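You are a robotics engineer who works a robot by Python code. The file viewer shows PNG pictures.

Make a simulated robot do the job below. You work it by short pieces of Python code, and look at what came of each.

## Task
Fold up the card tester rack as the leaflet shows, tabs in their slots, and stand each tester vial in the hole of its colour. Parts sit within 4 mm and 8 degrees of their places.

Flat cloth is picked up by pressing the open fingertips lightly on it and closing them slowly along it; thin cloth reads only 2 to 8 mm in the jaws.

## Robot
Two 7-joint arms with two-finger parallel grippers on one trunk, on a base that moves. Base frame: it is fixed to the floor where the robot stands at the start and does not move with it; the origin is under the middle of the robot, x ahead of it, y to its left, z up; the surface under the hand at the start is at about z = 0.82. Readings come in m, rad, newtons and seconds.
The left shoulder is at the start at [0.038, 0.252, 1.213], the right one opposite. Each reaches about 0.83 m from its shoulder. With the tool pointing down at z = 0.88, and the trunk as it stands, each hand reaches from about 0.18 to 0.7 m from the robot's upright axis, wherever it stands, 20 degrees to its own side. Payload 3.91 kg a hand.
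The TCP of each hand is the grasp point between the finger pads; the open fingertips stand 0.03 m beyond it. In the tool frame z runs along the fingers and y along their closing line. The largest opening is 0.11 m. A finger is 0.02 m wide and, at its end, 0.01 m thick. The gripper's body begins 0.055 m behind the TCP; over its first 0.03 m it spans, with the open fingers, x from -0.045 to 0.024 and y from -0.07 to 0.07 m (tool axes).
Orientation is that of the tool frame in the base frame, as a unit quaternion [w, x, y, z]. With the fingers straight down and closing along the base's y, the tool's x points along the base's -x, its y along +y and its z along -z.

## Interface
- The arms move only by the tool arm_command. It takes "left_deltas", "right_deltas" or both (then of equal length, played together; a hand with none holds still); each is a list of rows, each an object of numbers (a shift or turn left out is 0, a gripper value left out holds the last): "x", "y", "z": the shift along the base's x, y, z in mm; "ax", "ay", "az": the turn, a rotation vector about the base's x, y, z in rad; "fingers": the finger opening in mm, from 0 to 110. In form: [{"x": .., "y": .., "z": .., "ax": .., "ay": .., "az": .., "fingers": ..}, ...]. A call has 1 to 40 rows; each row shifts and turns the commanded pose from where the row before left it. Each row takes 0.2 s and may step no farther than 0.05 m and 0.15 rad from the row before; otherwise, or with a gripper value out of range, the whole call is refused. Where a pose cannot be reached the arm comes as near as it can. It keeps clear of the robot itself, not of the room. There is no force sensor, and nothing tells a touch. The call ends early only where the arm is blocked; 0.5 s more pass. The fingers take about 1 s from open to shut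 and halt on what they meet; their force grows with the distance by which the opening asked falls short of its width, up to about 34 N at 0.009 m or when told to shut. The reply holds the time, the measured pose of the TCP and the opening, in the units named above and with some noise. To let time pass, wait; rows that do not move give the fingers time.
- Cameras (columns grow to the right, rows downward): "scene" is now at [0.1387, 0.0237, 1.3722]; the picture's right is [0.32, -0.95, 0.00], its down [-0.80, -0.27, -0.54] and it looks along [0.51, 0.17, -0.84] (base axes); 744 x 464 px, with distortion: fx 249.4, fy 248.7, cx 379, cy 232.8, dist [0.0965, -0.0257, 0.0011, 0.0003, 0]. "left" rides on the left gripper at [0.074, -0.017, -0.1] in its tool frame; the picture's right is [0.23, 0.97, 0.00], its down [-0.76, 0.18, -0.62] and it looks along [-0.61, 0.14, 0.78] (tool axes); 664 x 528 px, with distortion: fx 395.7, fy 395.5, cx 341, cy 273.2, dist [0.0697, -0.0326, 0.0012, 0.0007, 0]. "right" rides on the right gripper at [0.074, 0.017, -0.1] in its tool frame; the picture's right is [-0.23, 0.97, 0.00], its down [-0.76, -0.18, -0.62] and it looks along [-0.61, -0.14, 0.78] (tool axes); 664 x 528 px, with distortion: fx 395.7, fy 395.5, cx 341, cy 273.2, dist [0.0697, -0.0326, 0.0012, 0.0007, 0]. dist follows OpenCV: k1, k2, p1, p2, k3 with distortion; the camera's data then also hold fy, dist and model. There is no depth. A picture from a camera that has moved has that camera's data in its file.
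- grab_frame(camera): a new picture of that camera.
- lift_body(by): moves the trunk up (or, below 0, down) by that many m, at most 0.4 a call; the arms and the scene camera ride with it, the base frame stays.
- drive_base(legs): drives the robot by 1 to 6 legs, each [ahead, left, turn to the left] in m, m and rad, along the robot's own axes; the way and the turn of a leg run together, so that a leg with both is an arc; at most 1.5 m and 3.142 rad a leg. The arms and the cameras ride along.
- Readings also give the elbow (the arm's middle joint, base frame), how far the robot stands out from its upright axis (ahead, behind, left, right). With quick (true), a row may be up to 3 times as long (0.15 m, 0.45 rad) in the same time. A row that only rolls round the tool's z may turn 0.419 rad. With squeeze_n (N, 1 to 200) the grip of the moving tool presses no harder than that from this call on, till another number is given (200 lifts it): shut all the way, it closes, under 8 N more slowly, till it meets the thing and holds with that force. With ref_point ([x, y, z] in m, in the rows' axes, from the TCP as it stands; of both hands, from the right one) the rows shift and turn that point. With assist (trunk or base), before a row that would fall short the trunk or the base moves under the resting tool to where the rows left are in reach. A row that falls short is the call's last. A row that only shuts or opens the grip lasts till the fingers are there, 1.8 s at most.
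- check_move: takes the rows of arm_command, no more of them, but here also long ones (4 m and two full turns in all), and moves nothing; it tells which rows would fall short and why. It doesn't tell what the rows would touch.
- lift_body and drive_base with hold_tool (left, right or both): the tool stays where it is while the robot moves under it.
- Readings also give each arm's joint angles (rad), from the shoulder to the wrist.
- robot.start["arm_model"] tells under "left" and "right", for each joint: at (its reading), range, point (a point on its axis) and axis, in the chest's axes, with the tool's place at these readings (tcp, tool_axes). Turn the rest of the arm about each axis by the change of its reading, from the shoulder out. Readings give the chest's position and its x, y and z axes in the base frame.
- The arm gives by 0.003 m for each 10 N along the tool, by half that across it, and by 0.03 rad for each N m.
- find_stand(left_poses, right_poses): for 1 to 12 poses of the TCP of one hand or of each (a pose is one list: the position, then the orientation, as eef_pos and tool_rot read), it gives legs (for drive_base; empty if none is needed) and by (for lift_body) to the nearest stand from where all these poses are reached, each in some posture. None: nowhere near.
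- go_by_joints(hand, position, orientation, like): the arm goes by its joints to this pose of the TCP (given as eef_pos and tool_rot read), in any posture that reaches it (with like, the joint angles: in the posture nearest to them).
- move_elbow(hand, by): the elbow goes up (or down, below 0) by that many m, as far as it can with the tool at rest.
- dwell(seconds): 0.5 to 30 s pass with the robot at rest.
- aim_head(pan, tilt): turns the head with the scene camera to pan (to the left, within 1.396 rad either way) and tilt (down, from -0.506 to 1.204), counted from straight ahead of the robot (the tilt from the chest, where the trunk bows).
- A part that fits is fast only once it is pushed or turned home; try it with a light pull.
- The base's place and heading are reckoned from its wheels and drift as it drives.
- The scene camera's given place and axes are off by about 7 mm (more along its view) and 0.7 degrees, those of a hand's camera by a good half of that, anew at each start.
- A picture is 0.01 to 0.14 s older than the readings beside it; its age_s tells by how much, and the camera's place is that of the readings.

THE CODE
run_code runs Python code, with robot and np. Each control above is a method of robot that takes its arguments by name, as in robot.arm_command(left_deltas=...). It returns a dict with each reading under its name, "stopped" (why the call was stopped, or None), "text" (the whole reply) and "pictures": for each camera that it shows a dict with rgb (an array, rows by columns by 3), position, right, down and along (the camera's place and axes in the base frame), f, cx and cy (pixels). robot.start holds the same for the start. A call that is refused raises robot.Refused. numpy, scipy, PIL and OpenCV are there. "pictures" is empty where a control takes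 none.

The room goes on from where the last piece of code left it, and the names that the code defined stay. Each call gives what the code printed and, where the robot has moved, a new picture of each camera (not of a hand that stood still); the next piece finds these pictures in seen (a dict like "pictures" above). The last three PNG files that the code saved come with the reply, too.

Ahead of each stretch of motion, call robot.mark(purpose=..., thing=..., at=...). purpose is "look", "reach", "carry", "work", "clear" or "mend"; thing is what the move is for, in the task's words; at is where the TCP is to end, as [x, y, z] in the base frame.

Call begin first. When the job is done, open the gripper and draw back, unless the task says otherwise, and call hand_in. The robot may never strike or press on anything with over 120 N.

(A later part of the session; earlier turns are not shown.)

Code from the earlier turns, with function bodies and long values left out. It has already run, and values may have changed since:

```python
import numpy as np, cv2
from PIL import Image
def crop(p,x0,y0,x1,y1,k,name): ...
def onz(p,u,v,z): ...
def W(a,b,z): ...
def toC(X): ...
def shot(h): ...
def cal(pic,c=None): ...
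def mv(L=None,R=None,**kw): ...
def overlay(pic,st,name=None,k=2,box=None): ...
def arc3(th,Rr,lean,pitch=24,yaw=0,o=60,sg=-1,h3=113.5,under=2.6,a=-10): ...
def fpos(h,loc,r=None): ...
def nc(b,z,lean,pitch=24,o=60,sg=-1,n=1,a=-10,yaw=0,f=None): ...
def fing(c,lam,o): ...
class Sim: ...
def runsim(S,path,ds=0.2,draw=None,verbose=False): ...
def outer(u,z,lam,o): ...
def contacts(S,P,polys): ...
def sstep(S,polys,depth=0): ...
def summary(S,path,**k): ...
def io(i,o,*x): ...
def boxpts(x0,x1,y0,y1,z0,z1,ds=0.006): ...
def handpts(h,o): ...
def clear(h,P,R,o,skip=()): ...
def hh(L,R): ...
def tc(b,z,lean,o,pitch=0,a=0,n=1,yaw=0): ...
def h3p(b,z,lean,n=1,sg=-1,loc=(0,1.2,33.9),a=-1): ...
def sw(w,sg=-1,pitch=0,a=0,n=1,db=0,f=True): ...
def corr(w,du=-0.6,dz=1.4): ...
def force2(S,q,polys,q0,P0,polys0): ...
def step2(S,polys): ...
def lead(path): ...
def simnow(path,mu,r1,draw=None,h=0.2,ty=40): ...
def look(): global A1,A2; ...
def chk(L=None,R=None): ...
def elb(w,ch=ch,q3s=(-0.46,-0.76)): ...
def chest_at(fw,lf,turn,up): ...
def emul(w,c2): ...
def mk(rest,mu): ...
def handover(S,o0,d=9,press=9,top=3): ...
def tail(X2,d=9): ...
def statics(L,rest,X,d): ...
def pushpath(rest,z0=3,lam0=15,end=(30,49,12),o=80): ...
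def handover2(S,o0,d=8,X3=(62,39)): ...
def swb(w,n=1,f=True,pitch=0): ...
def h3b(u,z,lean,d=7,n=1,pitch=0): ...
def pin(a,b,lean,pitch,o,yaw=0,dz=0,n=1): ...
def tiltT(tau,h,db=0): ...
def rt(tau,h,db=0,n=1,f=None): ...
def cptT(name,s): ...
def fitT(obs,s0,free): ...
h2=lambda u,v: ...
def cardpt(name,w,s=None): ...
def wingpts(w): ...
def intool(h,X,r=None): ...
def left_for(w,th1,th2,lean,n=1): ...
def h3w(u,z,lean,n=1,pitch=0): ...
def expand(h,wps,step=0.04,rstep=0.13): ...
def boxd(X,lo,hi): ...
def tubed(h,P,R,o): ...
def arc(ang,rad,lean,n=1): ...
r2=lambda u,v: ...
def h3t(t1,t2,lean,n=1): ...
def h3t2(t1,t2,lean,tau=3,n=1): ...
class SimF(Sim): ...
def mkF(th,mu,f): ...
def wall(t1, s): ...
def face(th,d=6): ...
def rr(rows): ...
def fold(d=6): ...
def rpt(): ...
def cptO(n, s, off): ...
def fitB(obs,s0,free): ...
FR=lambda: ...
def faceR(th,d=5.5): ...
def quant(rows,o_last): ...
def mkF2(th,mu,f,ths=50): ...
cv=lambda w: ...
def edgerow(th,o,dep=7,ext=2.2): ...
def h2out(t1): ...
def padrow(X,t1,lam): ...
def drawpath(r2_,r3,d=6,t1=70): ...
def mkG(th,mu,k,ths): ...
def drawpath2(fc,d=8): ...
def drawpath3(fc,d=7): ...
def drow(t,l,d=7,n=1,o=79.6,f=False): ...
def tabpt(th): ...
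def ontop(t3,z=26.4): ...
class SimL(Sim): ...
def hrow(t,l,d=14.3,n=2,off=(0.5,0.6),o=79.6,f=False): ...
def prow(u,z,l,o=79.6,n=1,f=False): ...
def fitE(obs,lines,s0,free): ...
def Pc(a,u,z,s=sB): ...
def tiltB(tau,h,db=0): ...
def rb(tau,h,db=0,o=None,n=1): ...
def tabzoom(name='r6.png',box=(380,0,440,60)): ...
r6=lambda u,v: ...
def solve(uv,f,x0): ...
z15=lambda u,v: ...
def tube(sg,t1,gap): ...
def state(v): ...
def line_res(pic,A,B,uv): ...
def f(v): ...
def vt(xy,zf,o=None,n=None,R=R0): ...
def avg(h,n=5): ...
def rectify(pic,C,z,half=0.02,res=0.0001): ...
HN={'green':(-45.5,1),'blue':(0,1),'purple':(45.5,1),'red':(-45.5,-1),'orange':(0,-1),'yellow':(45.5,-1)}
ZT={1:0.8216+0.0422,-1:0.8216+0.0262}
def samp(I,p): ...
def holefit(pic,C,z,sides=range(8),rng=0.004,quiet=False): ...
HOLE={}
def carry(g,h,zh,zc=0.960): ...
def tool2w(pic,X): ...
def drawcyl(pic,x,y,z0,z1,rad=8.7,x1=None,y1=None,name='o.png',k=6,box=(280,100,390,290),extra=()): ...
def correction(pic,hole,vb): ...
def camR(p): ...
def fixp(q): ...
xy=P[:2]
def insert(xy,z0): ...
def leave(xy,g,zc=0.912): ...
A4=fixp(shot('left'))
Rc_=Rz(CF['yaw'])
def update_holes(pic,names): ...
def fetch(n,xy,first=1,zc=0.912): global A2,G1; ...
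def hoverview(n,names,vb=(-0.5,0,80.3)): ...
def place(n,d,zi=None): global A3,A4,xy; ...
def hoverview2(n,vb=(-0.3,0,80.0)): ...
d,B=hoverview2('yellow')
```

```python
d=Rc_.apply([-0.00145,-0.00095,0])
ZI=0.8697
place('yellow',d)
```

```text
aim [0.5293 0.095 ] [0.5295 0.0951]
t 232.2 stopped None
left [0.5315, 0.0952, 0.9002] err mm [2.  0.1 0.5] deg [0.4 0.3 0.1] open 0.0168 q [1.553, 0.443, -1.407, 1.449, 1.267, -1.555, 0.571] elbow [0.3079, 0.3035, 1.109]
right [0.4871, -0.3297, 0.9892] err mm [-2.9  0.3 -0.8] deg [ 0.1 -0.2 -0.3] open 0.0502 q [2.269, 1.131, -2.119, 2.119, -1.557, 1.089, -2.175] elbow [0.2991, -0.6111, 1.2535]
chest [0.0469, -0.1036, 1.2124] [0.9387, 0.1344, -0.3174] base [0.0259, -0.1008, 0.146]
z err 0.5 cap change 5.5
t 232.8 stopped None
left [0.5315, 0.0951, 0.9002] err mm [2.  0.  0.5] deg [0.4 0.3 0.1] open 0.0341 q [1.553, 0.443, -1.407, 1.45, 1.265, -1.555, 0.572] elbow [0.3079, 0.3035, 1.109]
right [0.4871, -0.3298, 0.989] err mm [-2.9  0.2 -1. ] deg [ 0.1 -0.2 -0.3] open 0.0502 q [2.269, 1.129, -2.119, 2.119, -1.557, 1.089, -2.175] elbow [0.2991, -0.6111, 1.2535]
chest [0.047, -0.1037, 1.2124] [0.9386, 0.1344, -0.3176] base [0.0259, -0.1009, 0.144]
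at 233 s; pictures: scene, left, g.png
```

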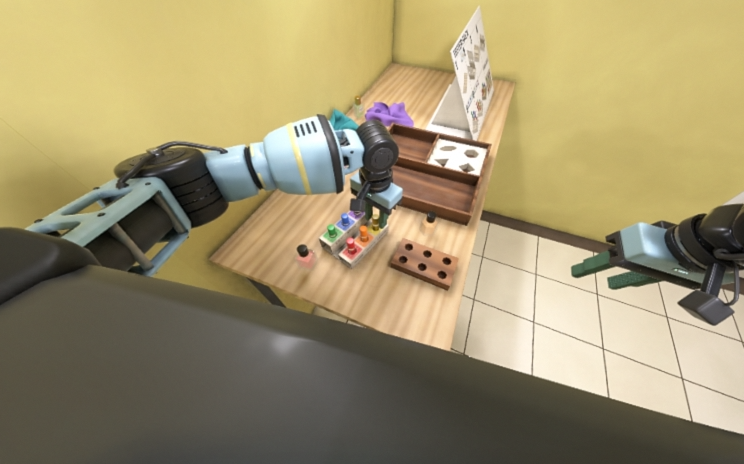

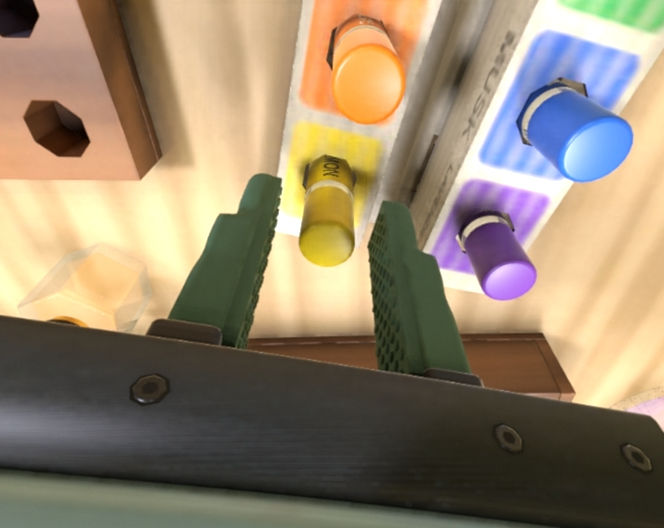

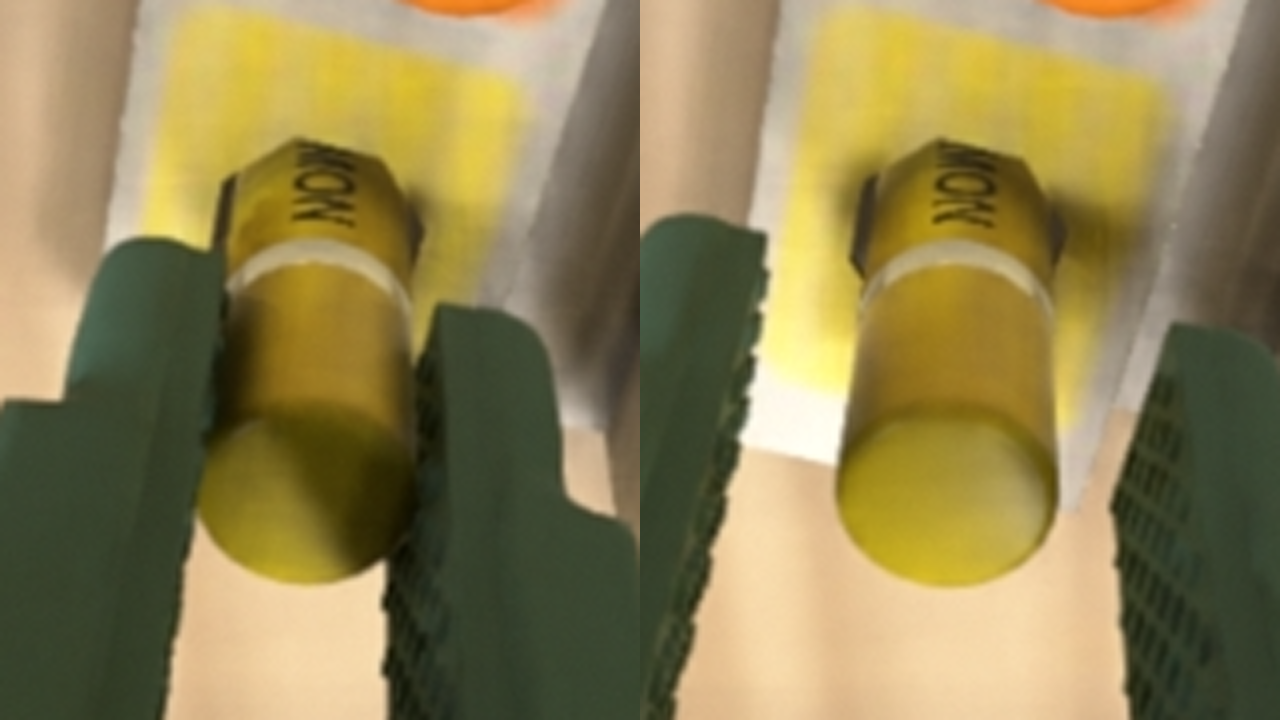

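```python
e=W(-0.005,0.011,0)[:2]
Lw=[vt(xy,ZI+0.018,None,1),vt(xy,0.908,None,1),vt(xy+(e-xy)*0.25,0.935,70,1),vt(e,0.985,None,3)]
robot.mark(purpose='clear',thing='card rack with its vials',at=[float(v) for v in Lw[-1][0]])
r=mv(Lw,None)
A2=fixp(avg('left',6))
crop(A2,190,10,490,260,4,'l.png')
S=avg('scene');crop(S,290,170,470,300,7,'s.png')
```

```text
t 234.5 stopped None
left [0.4916, 0.1531, 1.0152] err mm [-0.8  3.2  0.2] deg [0.1 0.1 0. ] open 0.0697 q [1.696, 0.661, -1.3, 1.721, 1.436, -1.744, 0.613] elbow [0.2764, 0.3679, 1.1595]
right [0.487, -0.3297, 0.9891] err mm [-3.   0.3 -0.9] deg [ 0.1 -0.2 -0.3] open 0.0502 q [2.272, 1.131, -2.117, 2.121, -1.557, 1.091, -2.175] elbow [0.3001, -0.616, 1.2506]
chest [0.0458, -0.103, 1.212] [0.938, 0.1342, -0.3197] base [0.0259, -0.1008, 0.144]
at 234 s; pictures: scene, left, l.png, s.png
```

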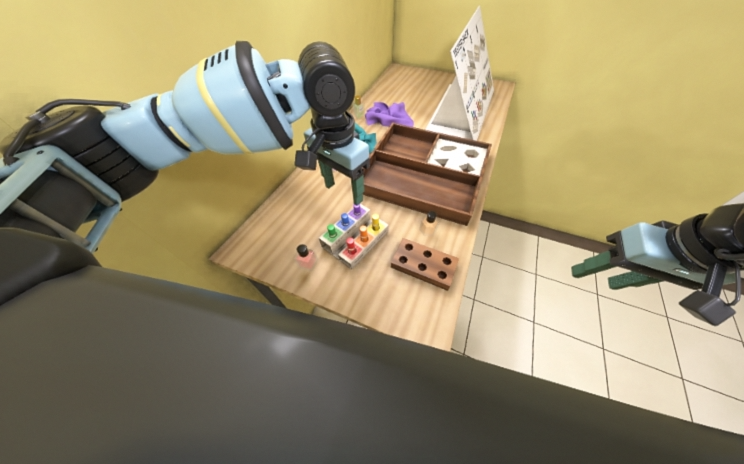

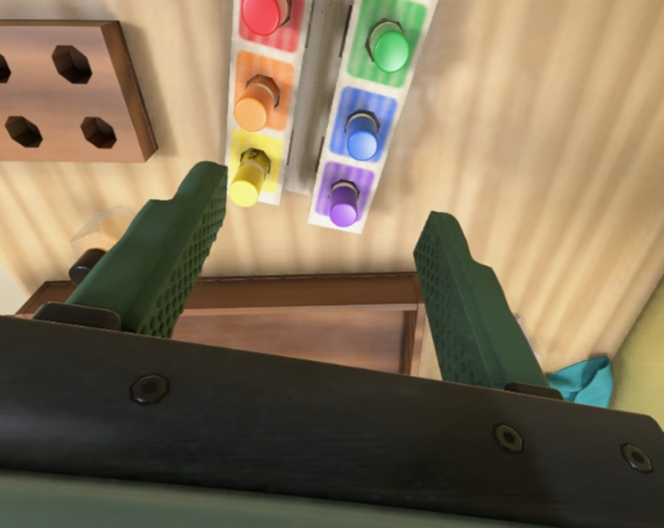

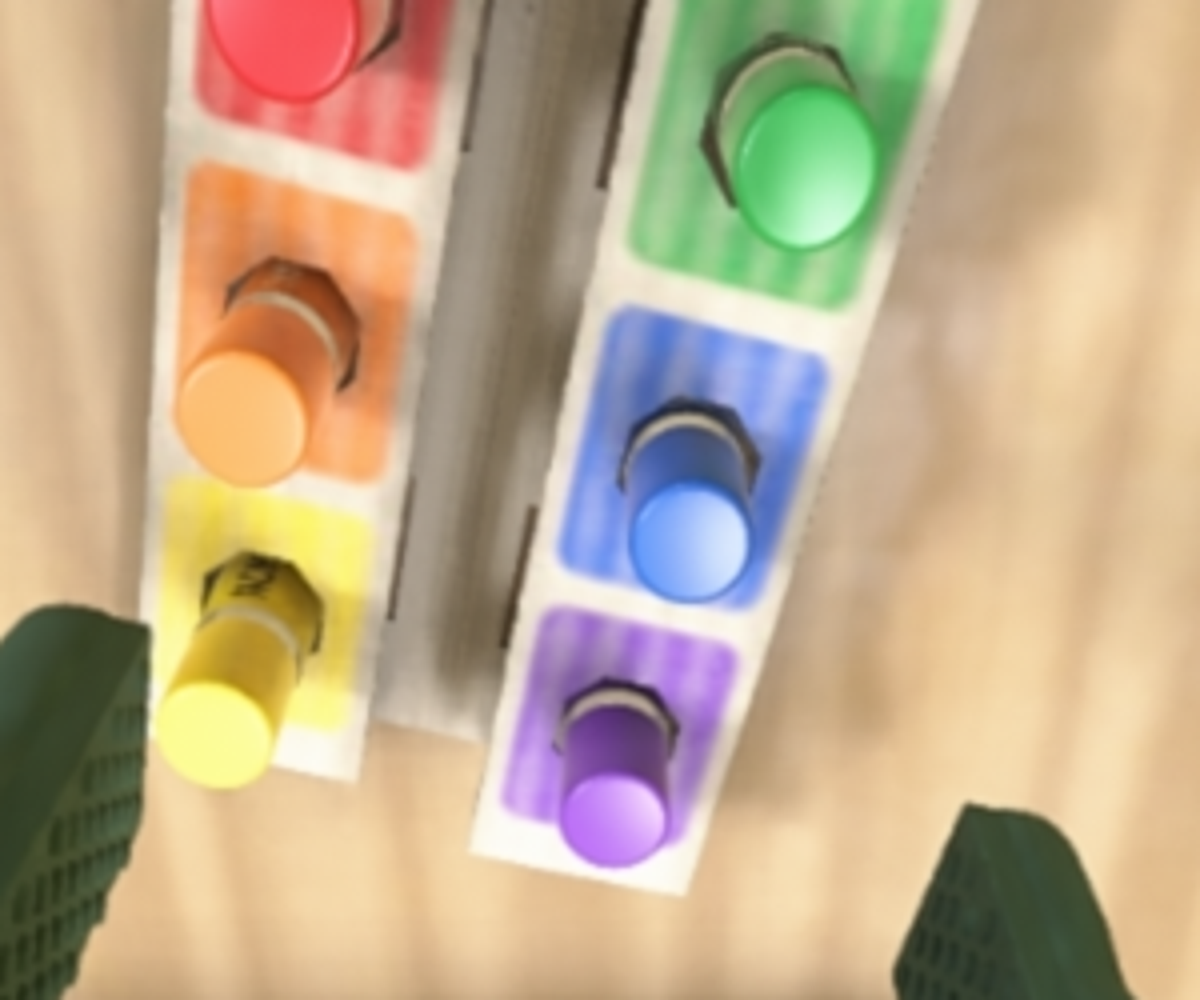

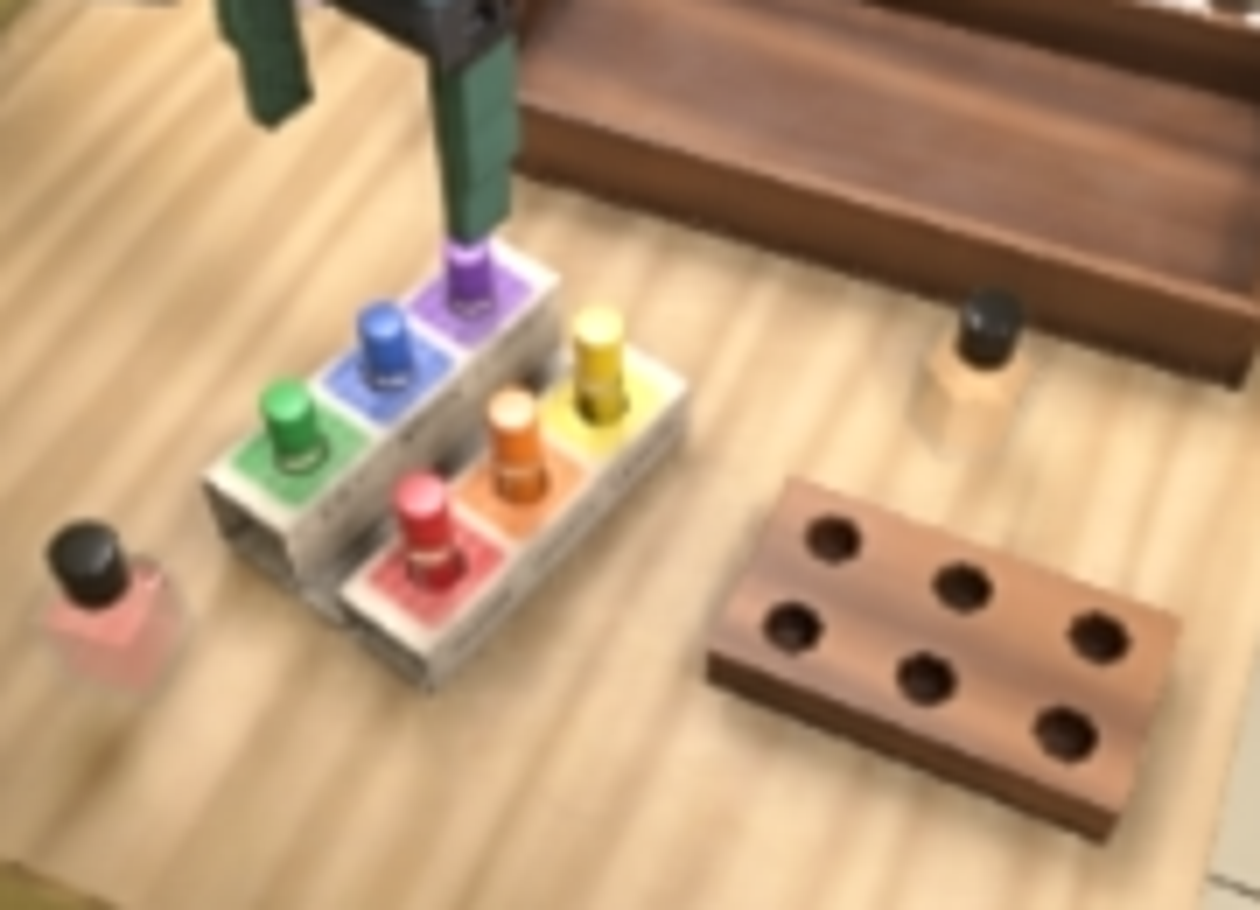

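```python
c=cal(A2);q4=lambda u,v:((u+.5)/4-.5+190,(v+.5)/4-.5+10)
cor={'back inner':(q4(470,853),1,(74.3,11.0)),'back outer':(q4(687,896),1,(74.3,52.4)),'front inner':(q4(356,782),-1,(74.3,-11.0))}
ds=[]
for n,(uv,sg,ab) in cor.items():
    X=toC(onz(c,*uv,ZT[sg]))[:2]*1e3;ds.append(X-ab);print(n,X.round(1))
d0=np.mean(ds,0);print('rack offset',d0.round(1))
tops={'green':(806,168),'blue':(691,541),'purple':(614,819),'red':(283,24),'orange':(242,419),'yellow':(216,735)}
for n,uv in tops.items():
    X=toC(onz(c,*q4(*uv),0.8920))[:2]*1e3-d0;a,sg=HN[n];print(n,'cap off its hole (mm)',(X-[a,31.4*sg]).round(1))
S0=robot.start['pictures']['scene']['rgb'];Image.fromarray(np.vstack([S0,shot('scene')['rgb']])).resize((1116,1392),Image.BICUBIC).save('s.png')
```

```text
back inner [75.3 10.6]
back outer [75.1 51.1]
front inner [ 74.9 -12. ]
rack offset [ 0.8 -0.9]
green cap off its hole (mm) [-0.6  1.8]
blue cap off its hole (mm) [0.4 0.2]
purple cap off its hole (mm) [0.2 0. ]
red cap off its hole (mm) [-0.5  2.1]
orange cap off its hole (mm) [-1.4  1. ]
yellow cap off its hole (mm) [0.2 1. ]
at 234 s; pictures: s.png
```

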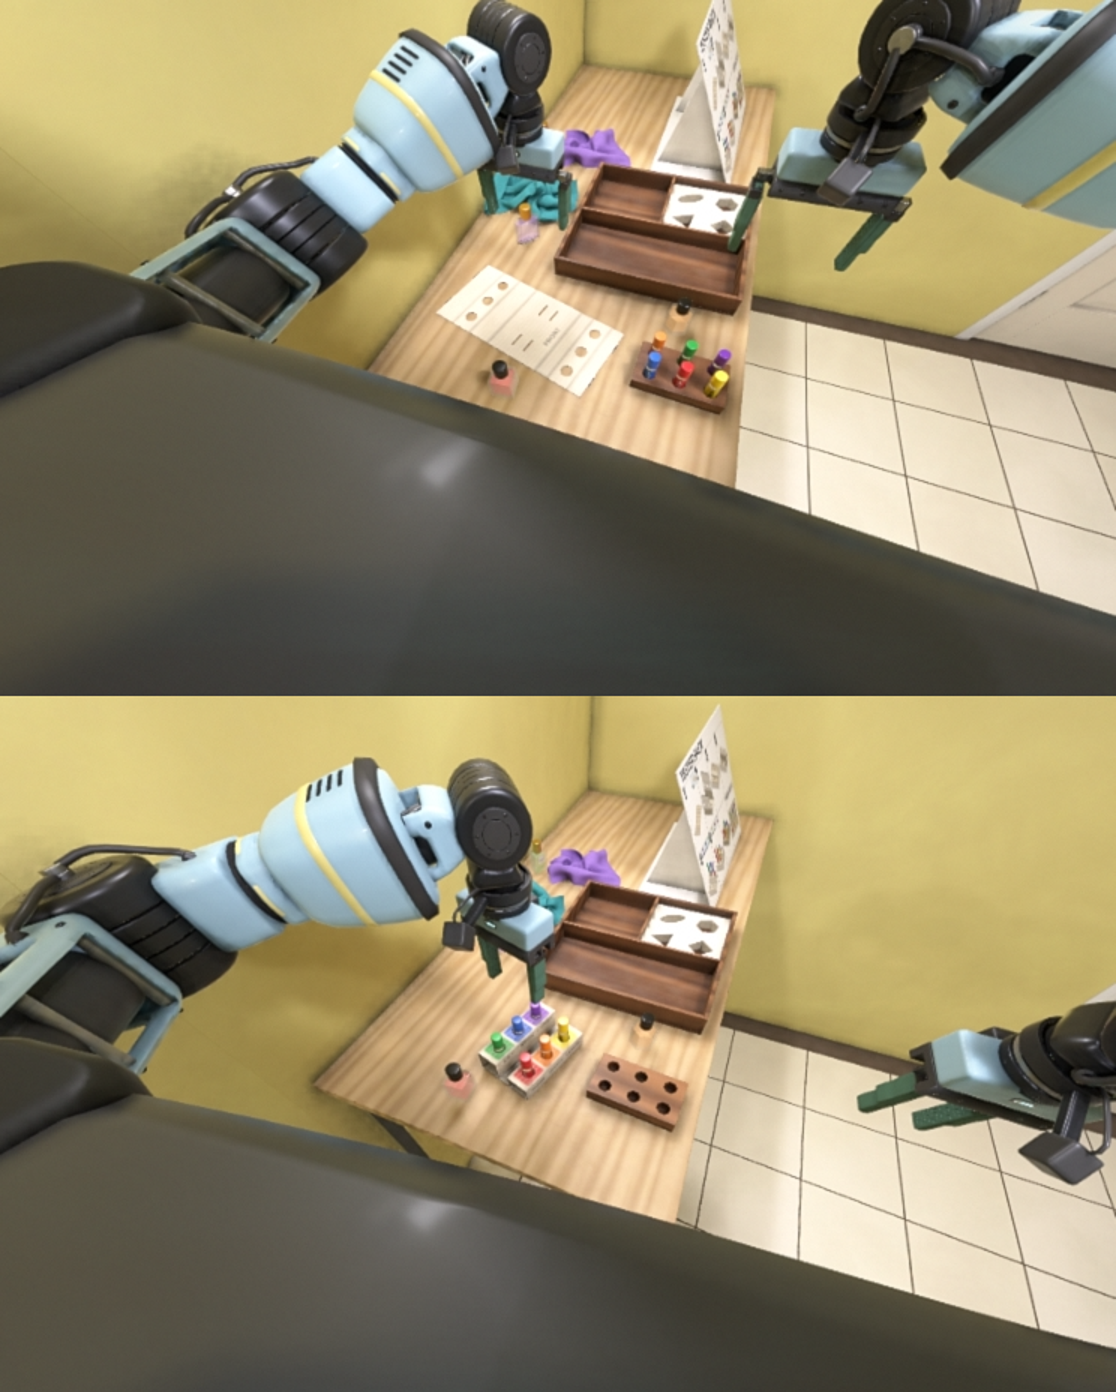

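Request:
hand_in()

```text
Handed in.
```

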